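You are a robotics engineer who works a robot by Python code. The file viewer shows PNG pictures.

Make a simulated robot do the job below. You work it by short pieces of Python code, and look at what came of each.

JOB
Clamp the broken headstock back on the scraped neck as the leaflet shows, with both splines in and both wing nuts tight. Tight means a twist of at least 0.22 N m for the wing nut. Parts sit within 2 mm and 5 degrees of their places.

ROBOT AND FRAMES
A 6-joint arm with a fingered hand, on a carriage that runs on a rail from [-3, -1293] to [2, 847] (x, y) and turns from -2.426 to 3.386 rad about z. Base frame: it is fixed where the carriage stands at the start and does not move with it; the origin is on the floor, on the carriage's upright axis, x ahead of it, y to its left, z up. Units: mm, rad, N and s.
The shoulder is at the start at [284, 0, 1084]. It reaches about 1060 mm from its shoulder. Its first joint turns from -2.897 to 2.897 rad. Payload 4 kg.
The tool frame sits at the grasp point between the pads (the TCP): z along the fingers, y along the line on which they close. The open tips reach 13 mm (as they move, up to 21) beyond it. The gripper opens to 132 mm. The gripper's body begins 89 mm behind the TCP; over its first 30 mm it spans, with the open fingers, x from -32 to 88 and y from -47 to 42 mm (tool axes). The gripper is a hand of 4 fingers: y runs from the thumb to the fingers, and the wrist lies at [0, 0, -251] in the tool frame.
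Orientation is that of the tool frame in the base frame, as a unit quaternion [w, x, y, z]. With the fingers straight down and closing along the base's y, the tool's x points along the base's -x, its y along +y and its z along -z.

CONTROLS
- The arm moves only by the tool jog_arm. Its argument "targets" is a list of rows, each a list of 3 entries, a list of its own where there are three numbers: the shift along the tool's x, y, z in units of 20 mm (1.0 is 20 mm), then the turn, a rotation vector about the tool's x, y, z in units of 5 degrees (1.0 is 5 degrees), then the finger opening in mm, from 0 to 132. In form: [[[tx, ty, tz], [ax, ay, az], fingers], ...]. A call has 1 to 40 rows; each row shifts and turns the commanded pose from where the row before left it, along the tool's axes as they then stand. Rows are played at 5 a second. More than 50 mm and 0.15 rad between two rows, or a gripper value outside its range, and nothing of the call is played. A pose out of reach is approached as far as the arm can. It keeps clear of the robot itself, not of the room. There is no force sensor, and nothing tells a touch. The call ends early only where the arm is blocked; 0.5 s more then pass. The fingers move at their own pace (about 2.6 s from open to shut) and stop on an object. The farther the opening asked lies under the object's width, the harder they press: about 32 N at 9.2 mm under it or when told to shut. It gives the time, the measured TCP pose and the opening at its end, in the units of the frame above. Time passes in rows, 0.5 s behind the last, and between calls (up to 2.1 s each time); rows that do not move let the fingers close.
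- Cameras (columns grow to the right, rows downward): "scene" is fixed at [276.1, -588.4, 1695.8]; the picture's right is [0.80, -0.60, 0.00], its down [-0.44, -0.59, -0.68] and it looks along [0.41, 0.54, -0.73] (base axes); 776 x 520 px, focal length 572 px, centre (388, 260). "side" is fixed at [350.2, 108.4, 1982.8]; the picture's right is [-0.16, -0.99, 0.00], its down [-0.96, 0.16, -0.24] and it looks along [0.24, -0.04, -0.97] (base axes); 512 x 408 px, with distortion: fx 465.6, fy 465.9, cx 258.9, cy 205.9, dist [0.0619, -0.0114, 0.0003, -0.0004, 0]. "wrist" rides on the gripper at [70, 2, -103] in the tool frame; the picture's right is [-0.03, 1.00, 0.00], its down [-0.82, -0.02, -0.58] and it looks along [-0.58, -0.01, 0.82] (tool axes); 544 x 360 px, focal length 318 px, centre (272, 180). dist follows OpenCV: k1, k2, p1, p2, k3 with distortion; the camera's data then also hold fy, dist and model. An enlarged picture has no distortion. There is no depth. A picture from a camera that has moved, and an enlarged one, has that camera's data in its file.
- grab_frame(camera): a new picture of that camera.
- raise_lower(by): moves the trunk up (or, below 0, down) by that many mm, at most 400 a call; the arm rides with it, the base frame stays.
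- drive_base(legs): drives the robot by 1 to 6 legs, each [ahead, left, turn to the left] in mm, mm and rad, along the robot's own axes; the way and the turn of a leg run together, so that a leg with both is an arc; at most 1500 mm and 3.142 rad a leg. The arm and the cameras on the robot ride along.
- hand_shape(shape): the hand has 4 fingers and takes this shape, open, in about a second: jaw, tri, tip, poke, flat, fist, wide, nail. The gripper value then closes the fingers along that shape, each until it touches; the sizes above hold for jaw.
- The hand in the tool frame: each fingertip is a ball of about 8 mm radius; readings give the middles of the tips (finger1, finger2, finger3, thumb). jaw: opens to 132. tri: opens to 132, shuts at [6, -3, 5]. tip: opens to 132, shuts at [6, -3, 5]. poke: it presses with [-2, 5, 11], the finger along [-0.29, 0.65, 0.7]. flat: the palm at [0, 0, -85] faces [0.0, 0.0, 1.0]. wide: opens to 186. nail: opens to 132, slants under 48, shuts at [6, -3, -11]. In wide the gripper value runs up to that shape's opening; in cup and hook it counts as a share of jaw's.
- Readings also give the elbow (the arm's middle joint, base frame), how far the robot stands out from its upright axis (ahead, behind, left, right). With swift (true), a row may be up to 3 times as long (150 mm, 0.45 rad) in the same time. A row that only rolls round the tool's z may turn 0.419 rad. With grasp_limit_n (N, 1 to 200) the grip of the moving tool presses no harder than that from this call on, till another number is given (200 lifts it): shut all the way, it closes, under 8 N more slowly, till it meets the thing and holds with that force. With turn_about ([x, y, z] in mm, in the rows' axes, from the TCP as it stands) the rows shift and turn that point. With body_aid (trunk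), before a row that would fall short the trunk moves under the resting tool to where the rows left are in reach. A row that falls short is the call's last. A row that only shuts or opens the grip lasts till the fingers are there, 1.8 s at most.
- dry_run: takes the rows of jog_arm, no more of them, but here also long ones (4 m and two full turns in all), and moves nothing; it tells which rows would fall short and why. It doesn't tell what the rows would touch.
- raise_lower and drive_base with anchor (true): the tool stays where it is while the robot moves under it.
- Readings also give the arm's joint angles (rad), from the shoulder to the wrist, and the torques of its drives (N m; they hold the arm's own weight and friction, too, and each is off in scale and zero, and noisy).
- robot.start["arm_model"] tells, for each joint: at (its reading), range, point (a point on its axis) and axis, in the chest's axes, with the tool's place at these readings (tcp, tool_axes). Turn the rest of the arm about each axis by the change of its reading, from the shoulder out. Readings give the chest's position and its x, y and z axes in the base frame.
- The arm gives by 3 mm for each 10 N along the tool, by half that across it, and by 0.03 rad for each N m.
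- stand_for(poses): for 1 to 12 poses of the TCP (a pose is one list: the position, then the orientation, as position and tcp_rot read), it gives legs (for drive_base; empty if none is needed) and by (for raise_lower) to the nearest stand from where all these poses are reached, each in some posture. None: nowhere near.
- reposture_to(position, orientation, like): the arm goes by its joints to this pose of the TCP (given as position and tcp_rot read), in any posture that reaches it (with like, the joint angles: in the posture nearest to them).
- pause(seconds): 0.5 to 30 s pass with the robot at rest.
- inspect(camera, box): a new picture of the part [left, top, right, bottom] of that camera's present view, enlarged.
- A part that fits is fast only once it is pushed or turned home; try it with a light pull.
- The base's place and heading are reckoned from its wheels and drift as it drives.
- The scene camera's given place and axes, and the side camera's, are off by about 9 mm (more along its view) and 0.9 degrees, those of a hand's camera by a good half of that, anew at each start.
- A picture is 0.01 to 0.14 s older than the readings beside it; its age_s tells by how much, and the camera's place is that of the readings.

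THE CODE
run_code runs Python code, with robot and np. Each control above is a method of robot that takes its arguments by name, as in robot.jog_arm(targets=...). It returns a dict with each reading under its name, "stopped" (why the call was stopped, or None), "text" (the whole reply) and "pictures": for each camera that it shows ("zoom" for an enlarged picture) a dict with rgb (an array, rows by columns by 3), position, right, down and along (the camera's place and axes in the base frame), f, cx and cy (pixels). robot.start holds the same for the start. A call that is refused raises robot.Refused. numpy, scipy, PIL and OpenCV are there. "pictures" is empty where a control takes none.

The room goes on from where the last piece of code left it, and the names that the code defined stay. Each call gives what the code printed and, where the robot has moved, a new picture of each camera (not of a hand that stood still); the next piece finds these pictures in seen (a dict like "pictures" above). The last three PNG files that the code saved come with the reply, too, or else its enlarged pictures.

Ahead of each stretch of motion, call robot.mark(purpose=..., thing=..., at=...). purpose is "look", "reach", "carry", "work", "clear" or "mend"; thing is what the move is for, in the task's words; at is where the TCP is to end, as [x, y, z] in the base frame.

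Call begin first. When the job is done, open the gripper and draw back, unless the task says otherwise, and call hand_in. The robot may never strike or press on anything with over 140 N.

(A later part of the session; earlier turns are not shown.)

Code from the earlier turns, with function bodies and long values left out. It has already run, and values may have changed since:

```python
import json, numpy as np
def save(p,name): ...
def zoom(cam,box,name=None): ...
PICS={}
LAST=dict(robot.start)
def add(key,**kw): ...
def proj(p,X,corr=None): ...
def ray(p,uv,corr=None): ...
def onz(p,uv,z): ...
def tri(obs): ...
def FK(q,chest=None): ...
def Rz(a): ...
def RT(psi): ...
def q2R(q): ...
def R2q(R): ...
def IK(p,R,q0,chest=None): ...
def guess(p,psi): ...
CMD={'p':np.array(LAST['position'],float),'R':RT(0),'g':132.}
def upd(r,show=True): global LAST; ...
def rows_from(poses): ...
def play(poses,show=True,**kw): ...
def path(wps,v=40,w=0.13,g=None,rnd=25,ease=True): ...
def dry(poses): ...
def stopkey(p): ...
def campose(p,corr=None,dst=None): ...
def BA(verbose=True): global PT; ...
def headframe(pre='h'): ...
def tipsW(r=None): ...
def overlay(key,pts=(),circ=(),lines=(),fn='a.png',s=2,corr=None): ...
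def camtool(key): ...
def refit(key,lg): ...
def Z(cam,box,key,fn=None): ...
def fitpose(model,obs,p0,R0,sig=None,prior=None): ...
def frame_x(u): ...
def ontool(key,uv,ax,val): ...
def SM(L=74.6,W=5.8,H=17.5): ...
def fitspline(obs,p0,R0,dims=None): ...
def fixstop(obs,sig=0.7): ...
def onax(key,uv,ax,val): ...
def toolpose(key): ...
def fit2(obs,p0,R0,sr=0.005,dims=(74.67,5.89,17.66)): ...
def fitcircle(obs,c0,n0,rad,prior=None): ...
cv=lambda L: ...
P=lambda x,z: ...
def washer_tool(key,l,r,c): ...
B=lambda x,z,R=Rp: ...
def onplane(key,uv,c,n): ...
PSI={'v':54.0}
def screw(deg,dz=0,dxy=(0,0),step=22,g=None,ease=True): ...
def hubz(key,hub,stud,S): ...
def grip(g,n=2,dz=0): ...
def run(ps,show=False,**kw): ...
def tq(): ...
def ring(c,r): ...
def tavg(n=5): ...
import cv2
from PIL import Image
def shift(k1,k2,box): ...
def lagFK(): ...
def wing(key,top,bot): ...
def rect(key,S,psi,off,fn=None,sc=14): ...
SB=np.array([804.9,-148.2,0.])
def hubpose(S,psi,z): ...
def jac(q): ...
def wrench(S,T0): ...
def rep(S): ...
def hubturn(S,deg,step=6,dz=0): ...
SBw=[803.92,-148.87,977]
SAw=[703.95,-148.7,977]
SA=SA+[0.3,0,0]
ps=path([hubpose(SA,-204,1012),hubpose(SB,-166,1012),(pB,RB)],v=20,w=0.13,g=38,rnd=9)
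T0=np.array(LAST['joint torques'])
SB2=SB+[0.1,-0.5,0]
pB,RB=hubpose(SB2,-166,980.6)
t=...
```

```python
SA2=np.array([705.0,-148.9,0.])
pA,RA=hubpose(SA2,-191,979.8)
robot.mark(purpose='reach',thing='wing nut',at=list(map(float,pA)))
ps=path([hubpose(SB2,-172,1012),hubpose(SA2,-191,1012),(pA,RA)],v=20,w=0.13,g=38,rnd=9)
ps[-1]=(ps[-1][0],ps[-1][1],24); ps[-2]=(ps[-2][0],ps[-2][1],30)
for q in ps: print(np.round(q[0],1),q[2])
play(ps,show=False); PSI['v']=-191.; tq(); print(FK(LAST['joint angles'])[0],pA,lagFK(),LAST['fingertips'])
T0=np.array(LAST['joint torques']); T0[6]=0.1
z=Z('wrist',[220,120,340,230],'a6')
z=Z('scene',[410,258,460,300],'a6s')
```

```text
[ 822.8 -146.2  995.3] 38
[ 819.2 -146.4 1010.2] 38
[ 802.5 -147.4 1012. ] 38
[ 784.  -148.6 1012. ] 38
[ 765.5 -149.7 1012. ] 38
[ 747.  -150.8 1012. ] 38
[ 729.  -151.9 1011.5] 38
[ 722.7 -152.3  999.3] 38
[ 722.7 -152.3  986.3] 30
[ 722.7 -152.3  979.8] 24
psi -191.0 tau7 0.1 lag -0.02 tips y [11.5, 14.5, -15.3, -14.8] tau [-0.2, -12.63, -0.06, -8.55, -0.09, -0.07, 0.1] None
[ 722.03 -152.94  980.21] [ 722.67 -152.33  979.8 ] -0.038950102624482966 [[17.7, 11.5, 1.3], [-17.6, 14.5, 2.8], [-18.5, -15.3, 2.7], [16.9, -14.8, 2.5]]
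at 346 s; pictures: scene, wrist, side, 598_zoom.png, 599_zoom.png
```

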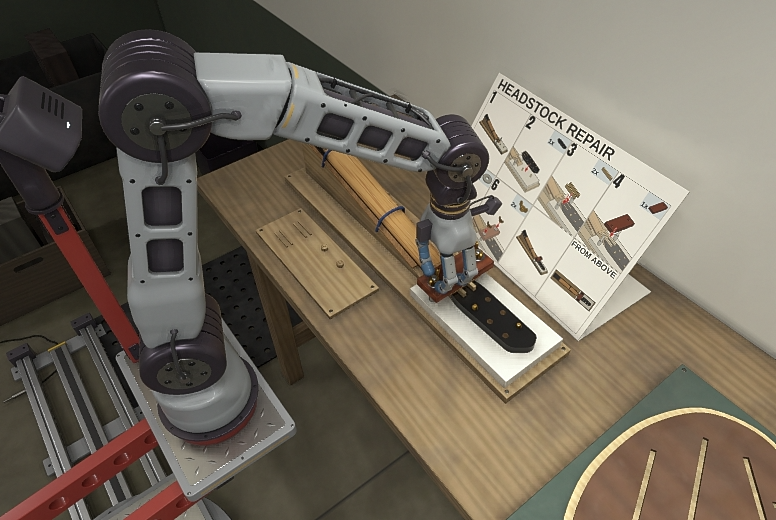

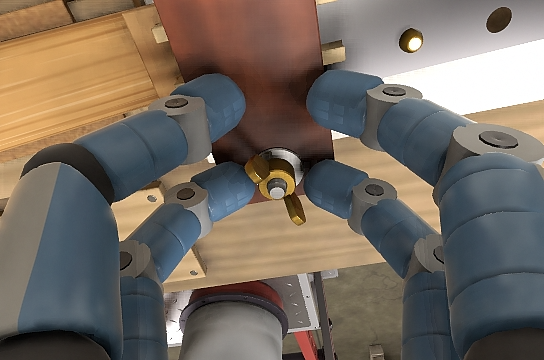

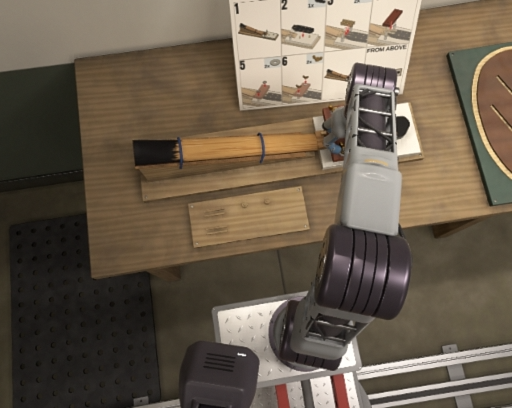

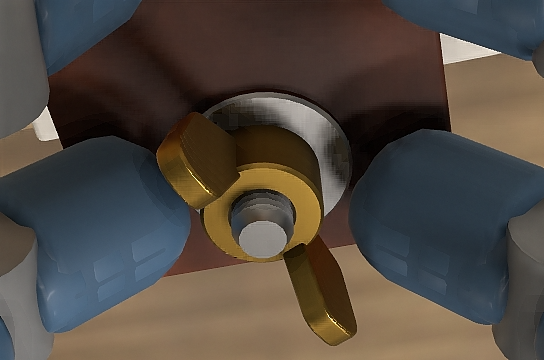

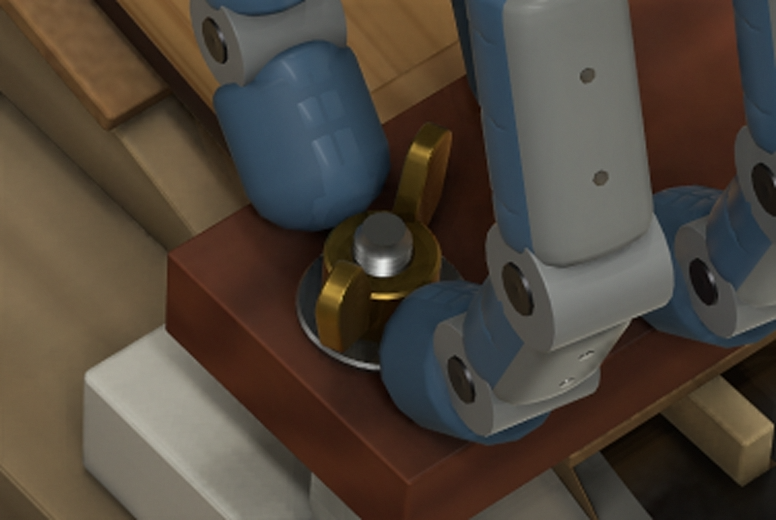

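```python
robot.mark(purpose='work',thing='wing nut',at=list(map(float,hubpose(SA2,-222,979.8)[0])))
run(grip(12,n=3)); CMD['g']=12; t=rep(SAw)
ft=np.array(LAST['fingertips']); ok=abs(FK(LAST['joint angles'])[0][2]-CMD['p'][2])<1.5 and ft[1,1]-ft[2,1]>27
print(ok,ft)
if ok:
    run(hubturn(SA2,18,step=4.5)); t=rep(SAw)
z=Z('wrist',[220,120,340,230],'a7')
z=Z('scene',[410,258,460,300],'a7s')
```

```text
psi -191.0 F [ 0.1 -0.5  0.3] twist cw -0.011 tau7 0.08 lag -0.04 tips [[-17.7, 15.1, 5.1], [-18.3, -15.3, 6.0]] [-1.1 -0.4  0.4] None
True [[ 17.9  14.1   5.2]
 [-17.7  15.1   5.1]
 [-18.3 -15.3   6. ]
 [ 17.7 -13.9   5.6]]
psi -209.0 F [-0.5  0.4  0.1] twist cw -0.058 tau7 0.04 lag 0.31 tips [[-17.7, 15.1, 5.1], [-18.3, -15.3, 6.0]] [0.  0.5 1.1] None
at 349 s; pictures: scene, wrist, side, 603_zoom.png, 604_zoom.png
```

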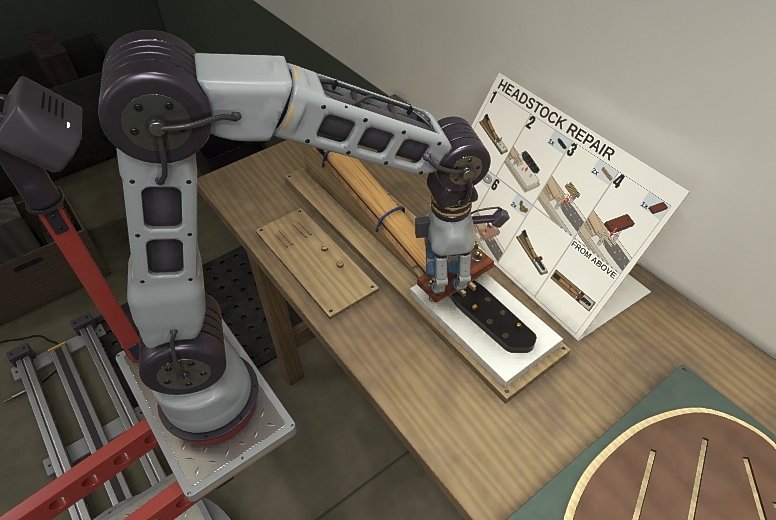

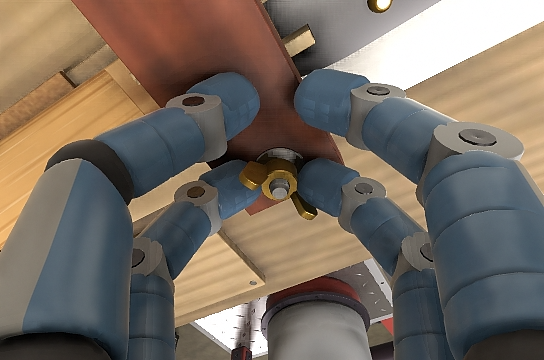

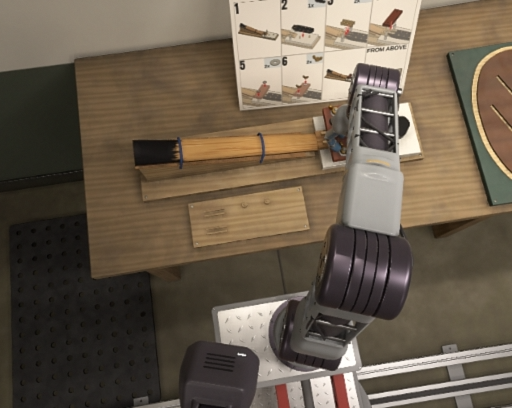

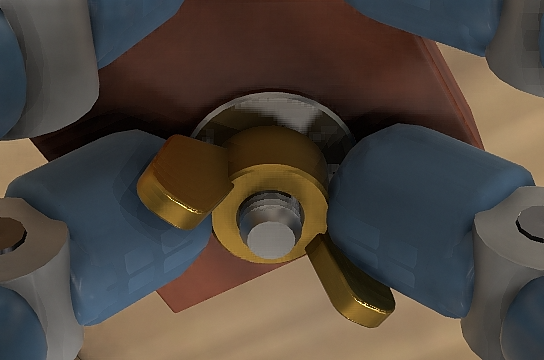

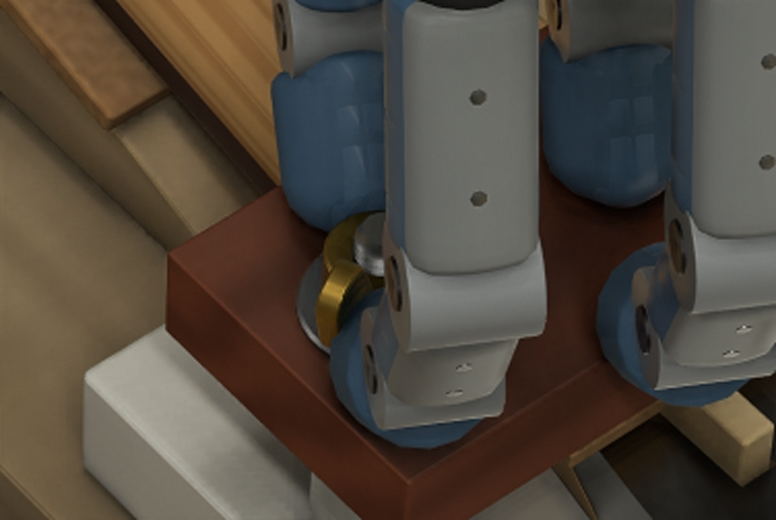

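```python
for k in range(7):
    run(hubturn(SA2,5 if k==0 else 4,step=2.5)); t=rep(SAw)
    if t>0.48 or lagFK()>1.15: break
z=Z('wrist',[220,120,340,230],'a8')
z=Z('scene',[410,258,460,300],'a8s')
```

```text
psi -214.0 F [-0.6  0.4  0.5] twist cw 0.073 tau7 0.17 lag 0.3 tips [[-17.8, 14.4, 5.8], [-18.9, -15.5, 5.0]] [-0.6  0.3  0.4] None
psi -218.0 F [ 2.4 -1.5 -1. ] twist cw 0.202 tau7 0.3 lag 0.35 tips [[-17.8, 14.4, 5.8], [-18.9, -15.5, 5.0]] [-0.   0.5  0.2] None
psi -222.0 F [ 1.2 -0.6 -1. ] twist cw 0.349 tau7 0.44 lag 0.97 tips [[-18.6, 15.8, 4.9], [-18.9, -15.5, 5.0]] [0.1 0.3 0.2] None
psi -226.0 F [ 0.3 -1.1  0.1] twist cw 0.451 tau7 0.53 lag 1.01 tips [[-19.0, 14.8, 6.5], [-18.1, -15.3, 5.7]] [-0.2  0.3  0.4] None
psi -230.0 F [1.1 0.5 0.2] twist cw 0.43 tau7 0.55 lag 0.89 tips [[-18.2, 14.9, 4.4], [-18.1, -15.3, 5.7]] [-0.2  0.5  0.6] None
psi -234.0 F [ 0.9  0.3 -0.6] twist cw 0.448 tau7 0.56 lag 0.94 tips [[-18.3, 14.5, 5.6], [-18.0, -15.3, 5.3]] [-0.4  0.4  0.3] None
psi -238.0 F [1.  0.2 0.3] twist cw 0.494 tau7 0.6 lag 0.98 tips [[-18.1, 15.1, 4.8], [-18.0, -15.3, 5.3]] [-0.3  0.1 -0. ] None
at 355 s; pictures: scene, wrist, side, 613_zoom.png, 614_zoom.png
```

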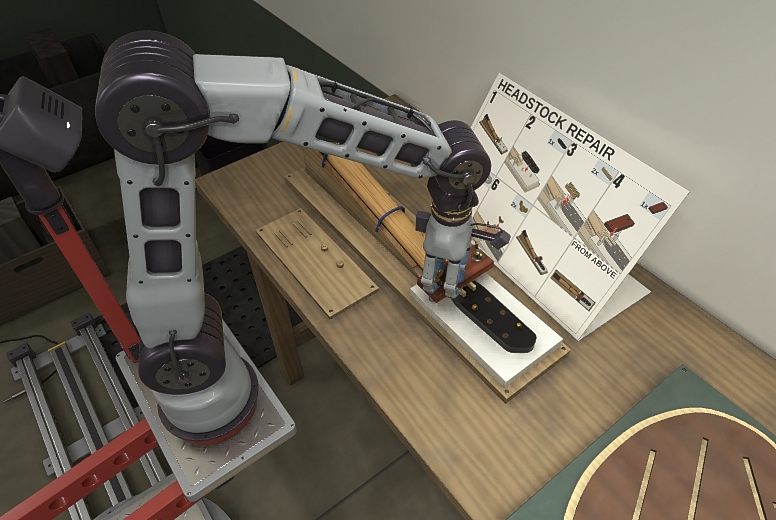

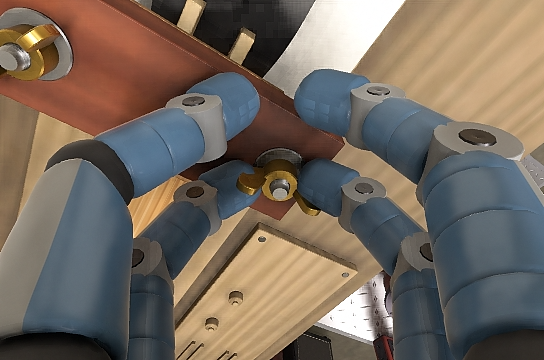

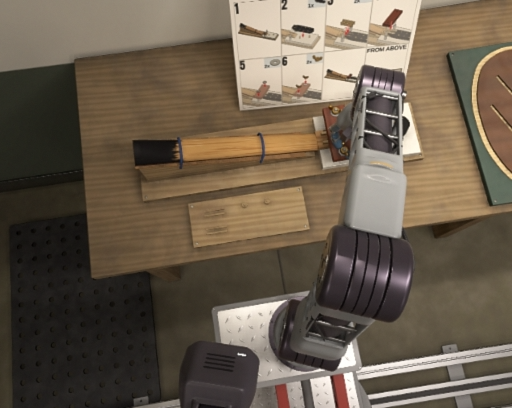

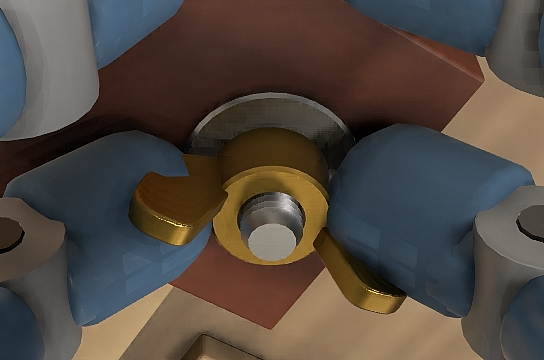

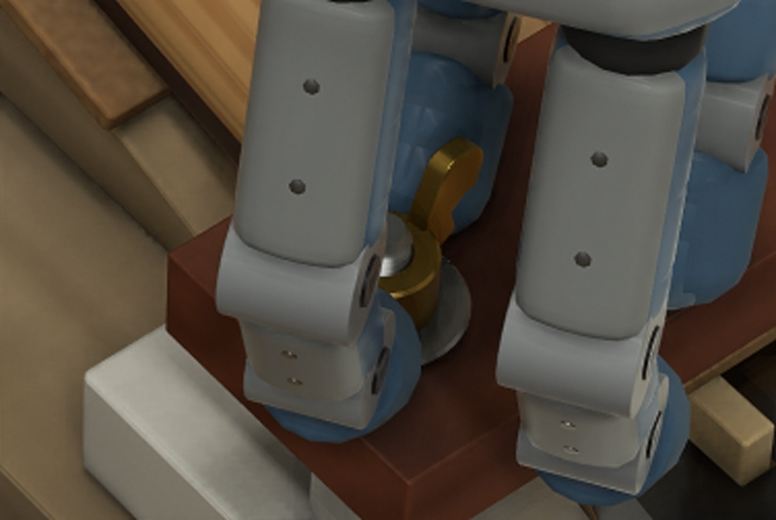

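```python
z=Z('wrist',[220,120,340,230],'a9')
print('B before/after the overload',shift('b25s','b27s',[365,225,415,310]),shift('b25s','b27s',[330,110,375,200]))
ims=[]
for k in ['a1','a6','a5','a9','b19','b25','b21','b22']:
    im=PICS[k]['rgb'][140:275,200:350]; im=cv2.resize(im,None,fx=2.4,fy=2.4,interpolation=cv2.INTER_CUBIC)
    im=np.clip(255*(im/255.)**0.7,0,255).astype(np.uint8).copy(); cv2.putText(im,k,(4,18),0,0.7,(0,255,0),2); ims.append(im)
Image.fromarray(np.vstack([np.hstack(ims[:4]),np.hstack(ims[4:])])).save('cmp.png')
```

```text
B before/after the overload (np.int64(0), np.int64(0), 0.992) (np.int64(0), np.int64(0), 0.983)
at 355 s; pictures: cmp.png
```

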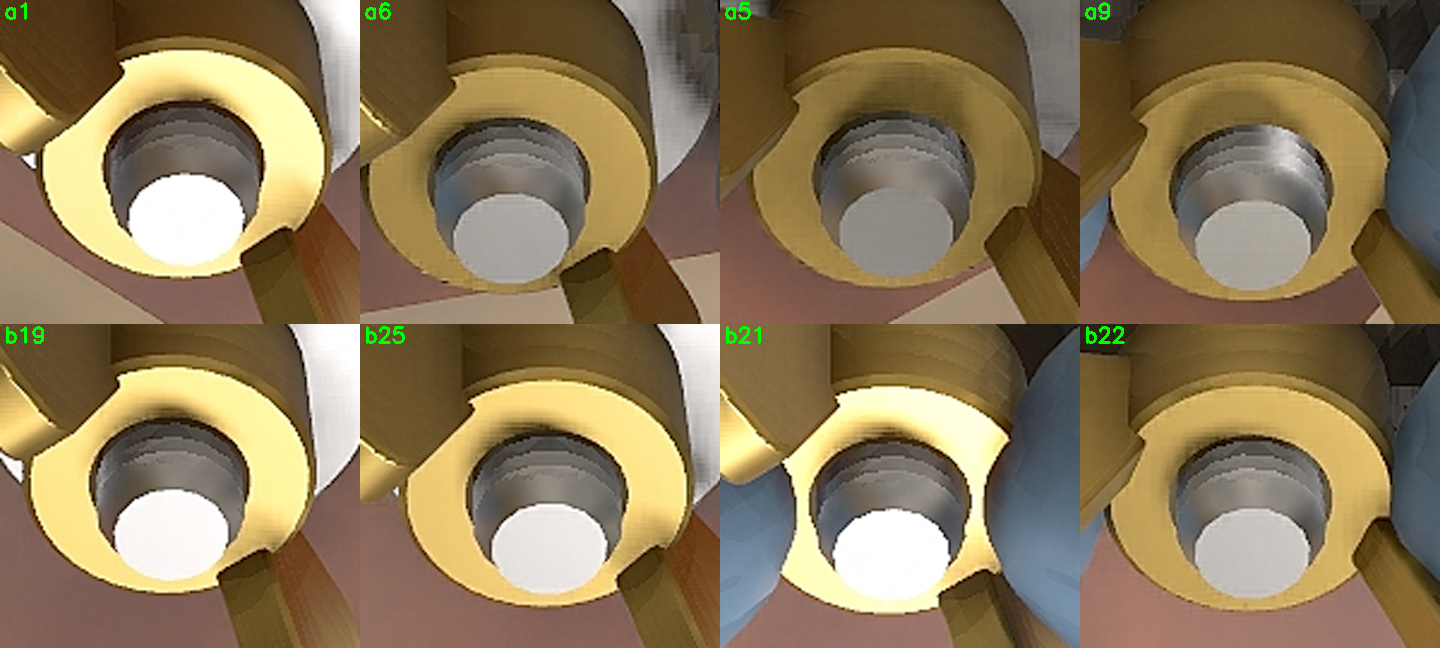

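```python
robot.mark(purpose='work',thing='wing nut',at=list(map(float,hubpose(SA2,-258,979.8)[0])))
for k in range(5):
    run(hubturn(SA2,5,step=2.5)); t=rep(SAw)
    if t>0.63 or lagFK()>1.4: break
z=Z('wrist',[220,120,340,230],'a10')
z=Z('scene',[410,258,460,300],'a10s')
```

```text
psi -243.0 F [-0.4  2.2 -0.3] twist cw 0.506 tau7 0.62 lag 1.17 tips [[-18.1, 15.1, 4.8], [-18.0, -15.0, 6.4]] [-0.7  0.1  0.5] None
psi -248.0 F [ 0.4  0.6 -0.6] twist cw 0.459 tau7 0.56 lag 1.13 tips [[-18.5, 14.1, 5.0], [-17.7, -14.6, 5.8]] [-0.5 -0.  -0.1] None
psi -253.0 F [ 1.  -0.2 -0.5] twist cw 0.544 tau7 0.65 lag 0.97 tips [[-18.0, 15.1, 4.7], [-17.7, -14.6, 5.8]] [-0.4 -0.4  0.1] None
psi -258.0 F [1.1 0.4 1.3] twist cw 0.586 tau7 0.71 lag 1.19 tips [[-18.0, 15.1, 4.7], [-17.7, -14.6, 5.8]] [-0.2 -0.1  0.7] None
psi -263.0 F [ 1.1  1.3 -0.2] twist cw 0.411 tau7 0.52 lag 1.06 tips [[-18.0, 15.1, 4.7], [-17.9, -14.2, 4.4]] [ 0.   0.  -0.1] None
at 360 s; pictures: scene, wrist, side, 622_zoom.png, 623_zoom.png
```

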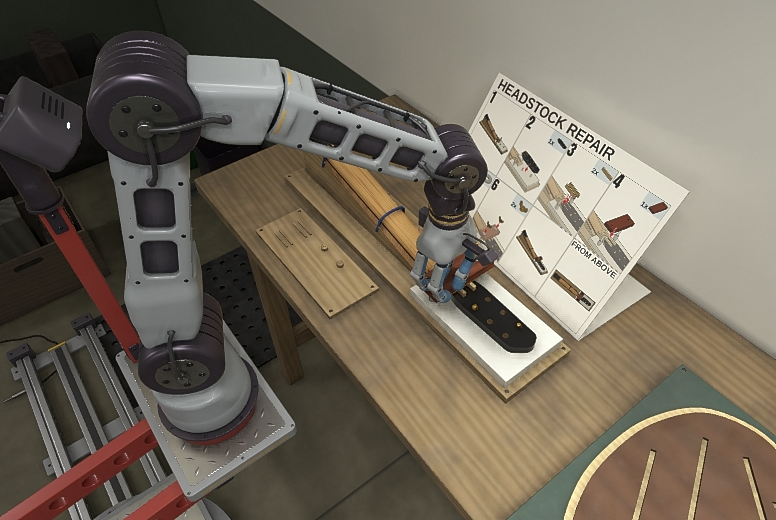

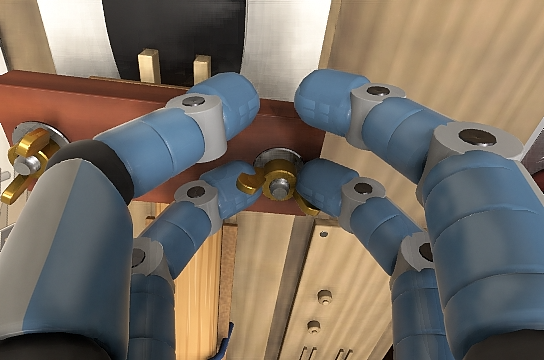

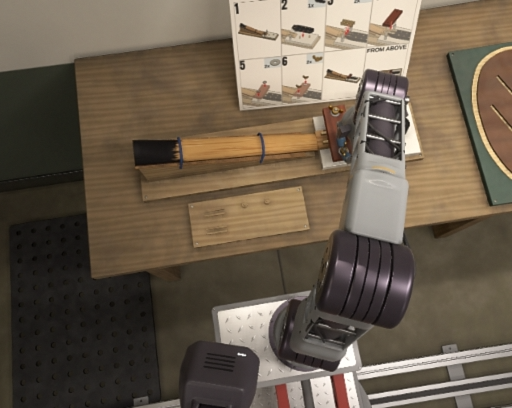

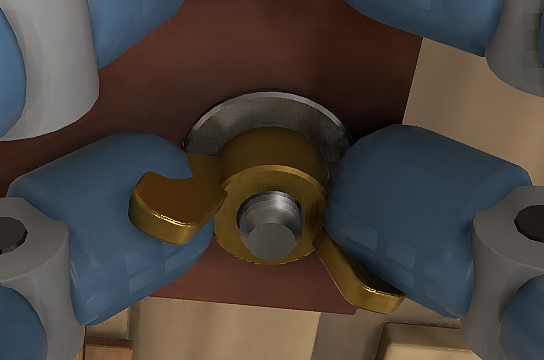

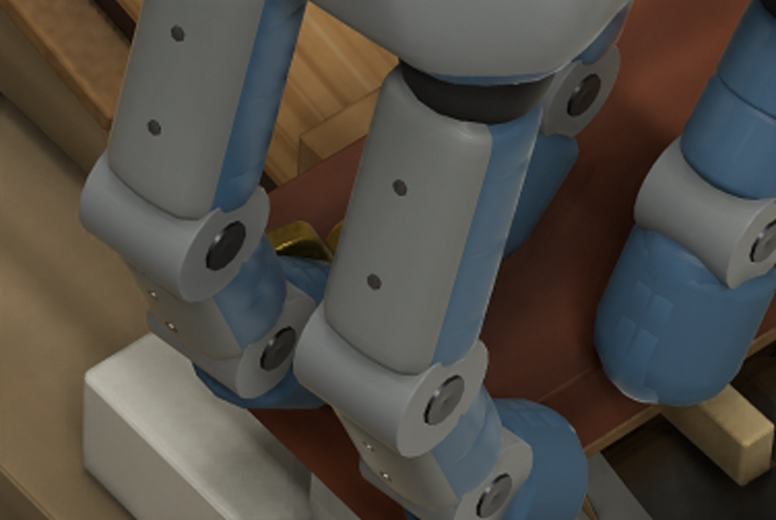

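```python
pE=np.array([640.,-60.,1100.])
robot.mark(purpose='clear',thing='wing nut',at=list(map(float,pE)))
ps=grip(38); CMD['g']=38
w1=hubpose(SA2,-256,1030)
pp=path([w1,(pE,w1[1])],v=24,w=0.13,g=38,rnd=14)
pp=[(p,R,38 if p[2]<1015 else 70) for p,R,g in pp]
for q in pp: print(np.round(q[0],1),q[2])
dry(ps+pp)
play(ps+pp,show=True); PSI['v']=-256.
z=Z('scene',[405,235,515,320],'fin1')
z=Z('scene',[400,230,590,400],'fin2')
z=Z('side',[295,85,435,185],'fin3')
```

```text
[ 707.7 -166.7  991.2] 38
[ 708.7 -166.5 1014. ] 38
[ 705.4 -160.3 1032.6] 70
[ 695.2 -144.6 1044.3] 70
[ 684.2 -127.8 1055.4] 70
[ 673.3 -111.1 1066.4] 70
[ 662.4  -94.3 1077.4] 70
[ 651.5  -77.6 1088.4] 70
[ 643.8  -65.9 1096.1] 70
[ 640.  -60. 1100.] 70
every row is in reach
fingertips at the last pose, as now bent (base frame): [[631.0, -82.0, 1095.0], [621.0, -47.0, 1095.0], [650.0, -40.0, 1095.0], [658.0, -75.0, 1095.0]]
t 363.1 pos [639.8, -61.4, 1100.1] dpos [-0.2 -1.4  0.1] drot(deg) [-0.14 -0.18  0.06] grip 69.7 stopped None 
 q [0.183, -0.204, 0.0, 1.979, -0.003, 1.365, 2.716] tau [0.23, -4.99, -0.1, -9.55, 0.05, 0.02, 0.03] 
 tips [[18.2, 43.2, 4.2], [-18.4, 43.4, 5.1], [-17.9, -43.1, 5.0], [18.3, -42.6, 6.1]]
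at 363 s; pictures: scene, wrist, side, 627_zoom.png, 628_zoom.png, 629_zoom.png
```

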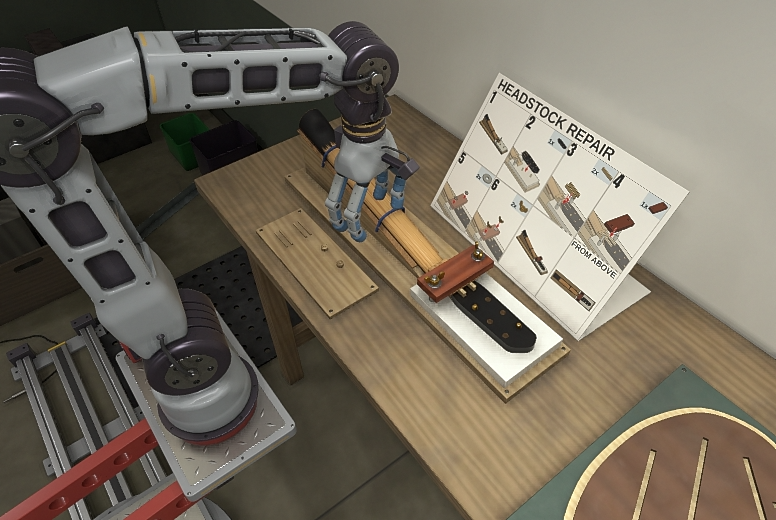

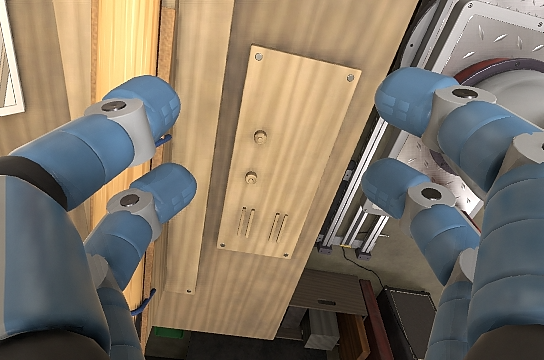

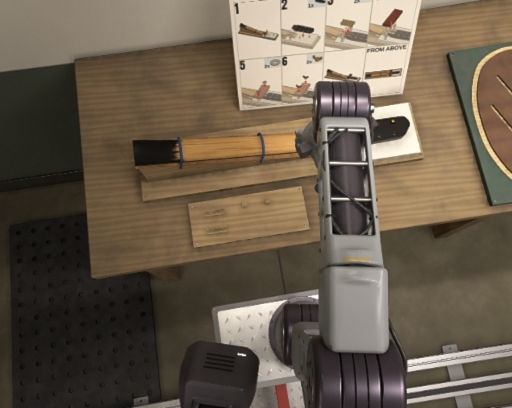

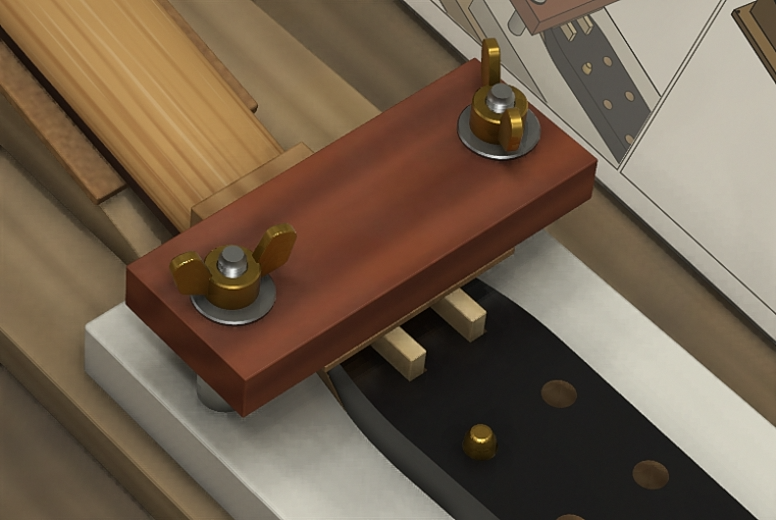

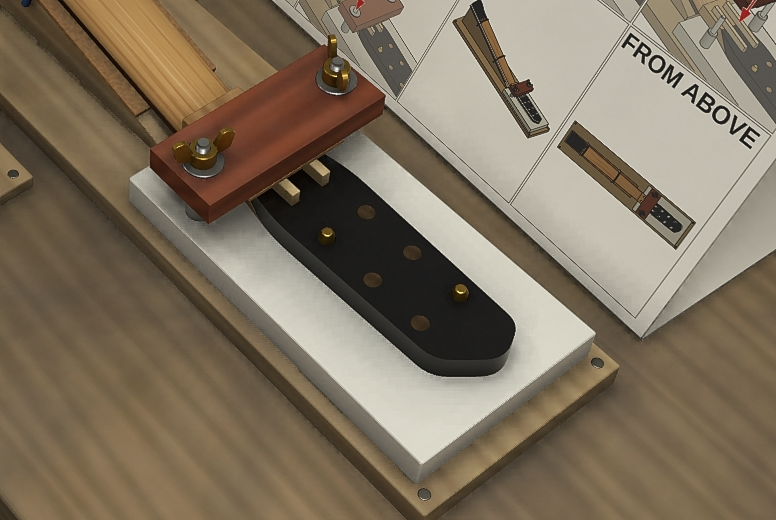

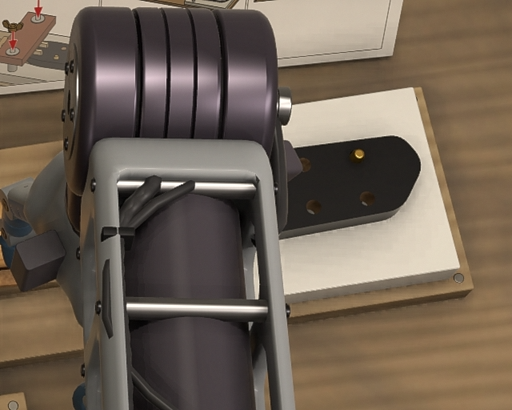

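```python
for name,box in [('spline near',[385,335,435,385]),('spline far',[445,295,495,345]),('headstock',[455,370,590,465]),('caul near',[120,255,165,320]),('caul near front',[225,370,275,420]),('caul far',[565,140,605,210]),('neck',[180,200,215,232])]:
    print(name,[ (k,shift(k,'fin1',box)) for k in ('top1','top4')])
a=robot.start['pictures']['scene']['rgb']; b=robot.grab_frame(camera='scene')['pictures']['scene']['rgb']
Image.fromarray(np.vstack([a,b])).save('beforeafter.png')
z=robot.inspect(camera='scene',box=[425,95,695,340])['pictures']['zoom']; Image.fromarray(z['rgb']).save('leaf.png')
```

```text
spline near [('top1', (np.int64(0), np.int64(1), 0.991)), ('top4', (np.int64(0), np.int64(2), 0.988))]
spline far [('top1', (np.int64(0), np.int64(1), 0.991)), ('top4', (np.int64(0), np.int64(1), 0.99))]
headstock [('top1', (np.int64(0), np.int64(0), 0.995)), ('top4', (np.int64(0), np.int64(0), 0.996))]
caul near [('top1', (np.int64(1), np.int64(2), 0.98)), ('top4', (np.int64(0), np.int64(-1), 0.991))]
caul near front [('top1', (np.int64(0), np.int64(2), 0.976)), ('top4', (np.int64(-1), np.int64(0), 0.988))]
caul far [('top1', (np.int64(2), np.int64(2), 0.987)), ('top4', (np.int64(2), np.int64(2), 0.922))]
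neck [('top1', (np.int64(0), np.int64(1), 0.932)), ('top4', (np.int64(0), np.int64(-1), 0.546))]
at 363 s; pictures: beforeafter.png, leaf.png
```

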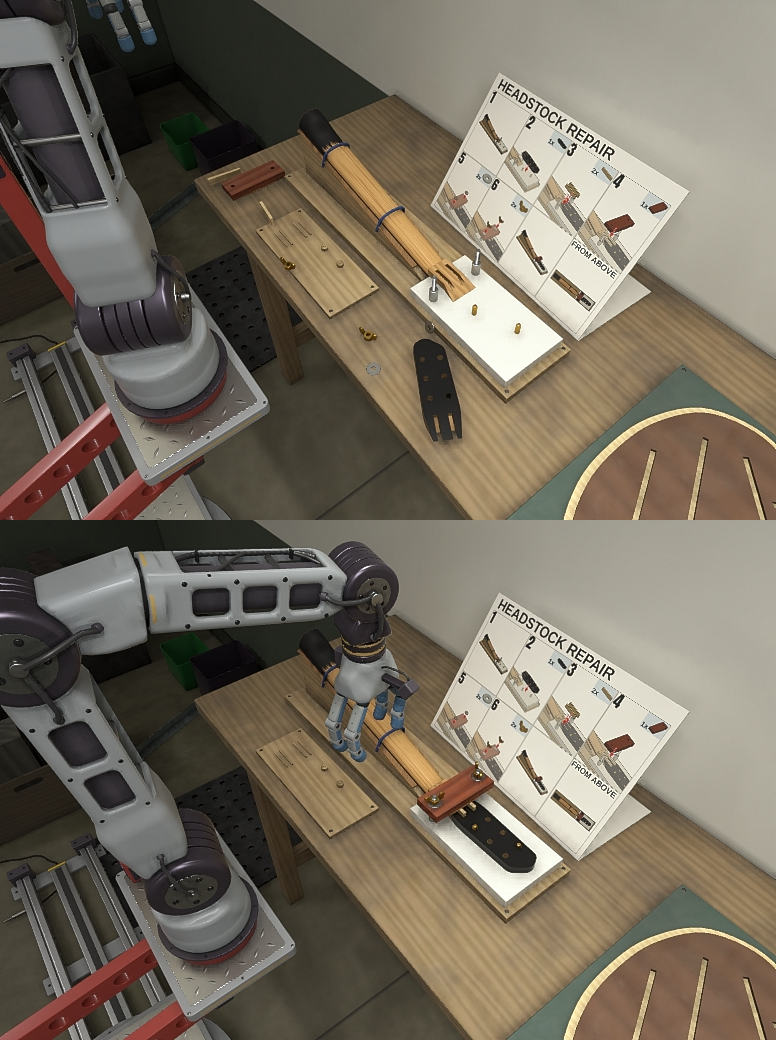

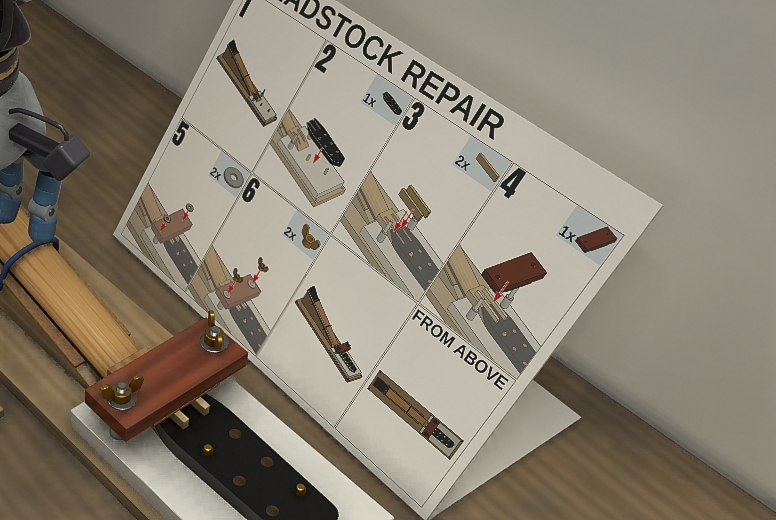

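Request:
hand_in()

```text
Handed in.
```

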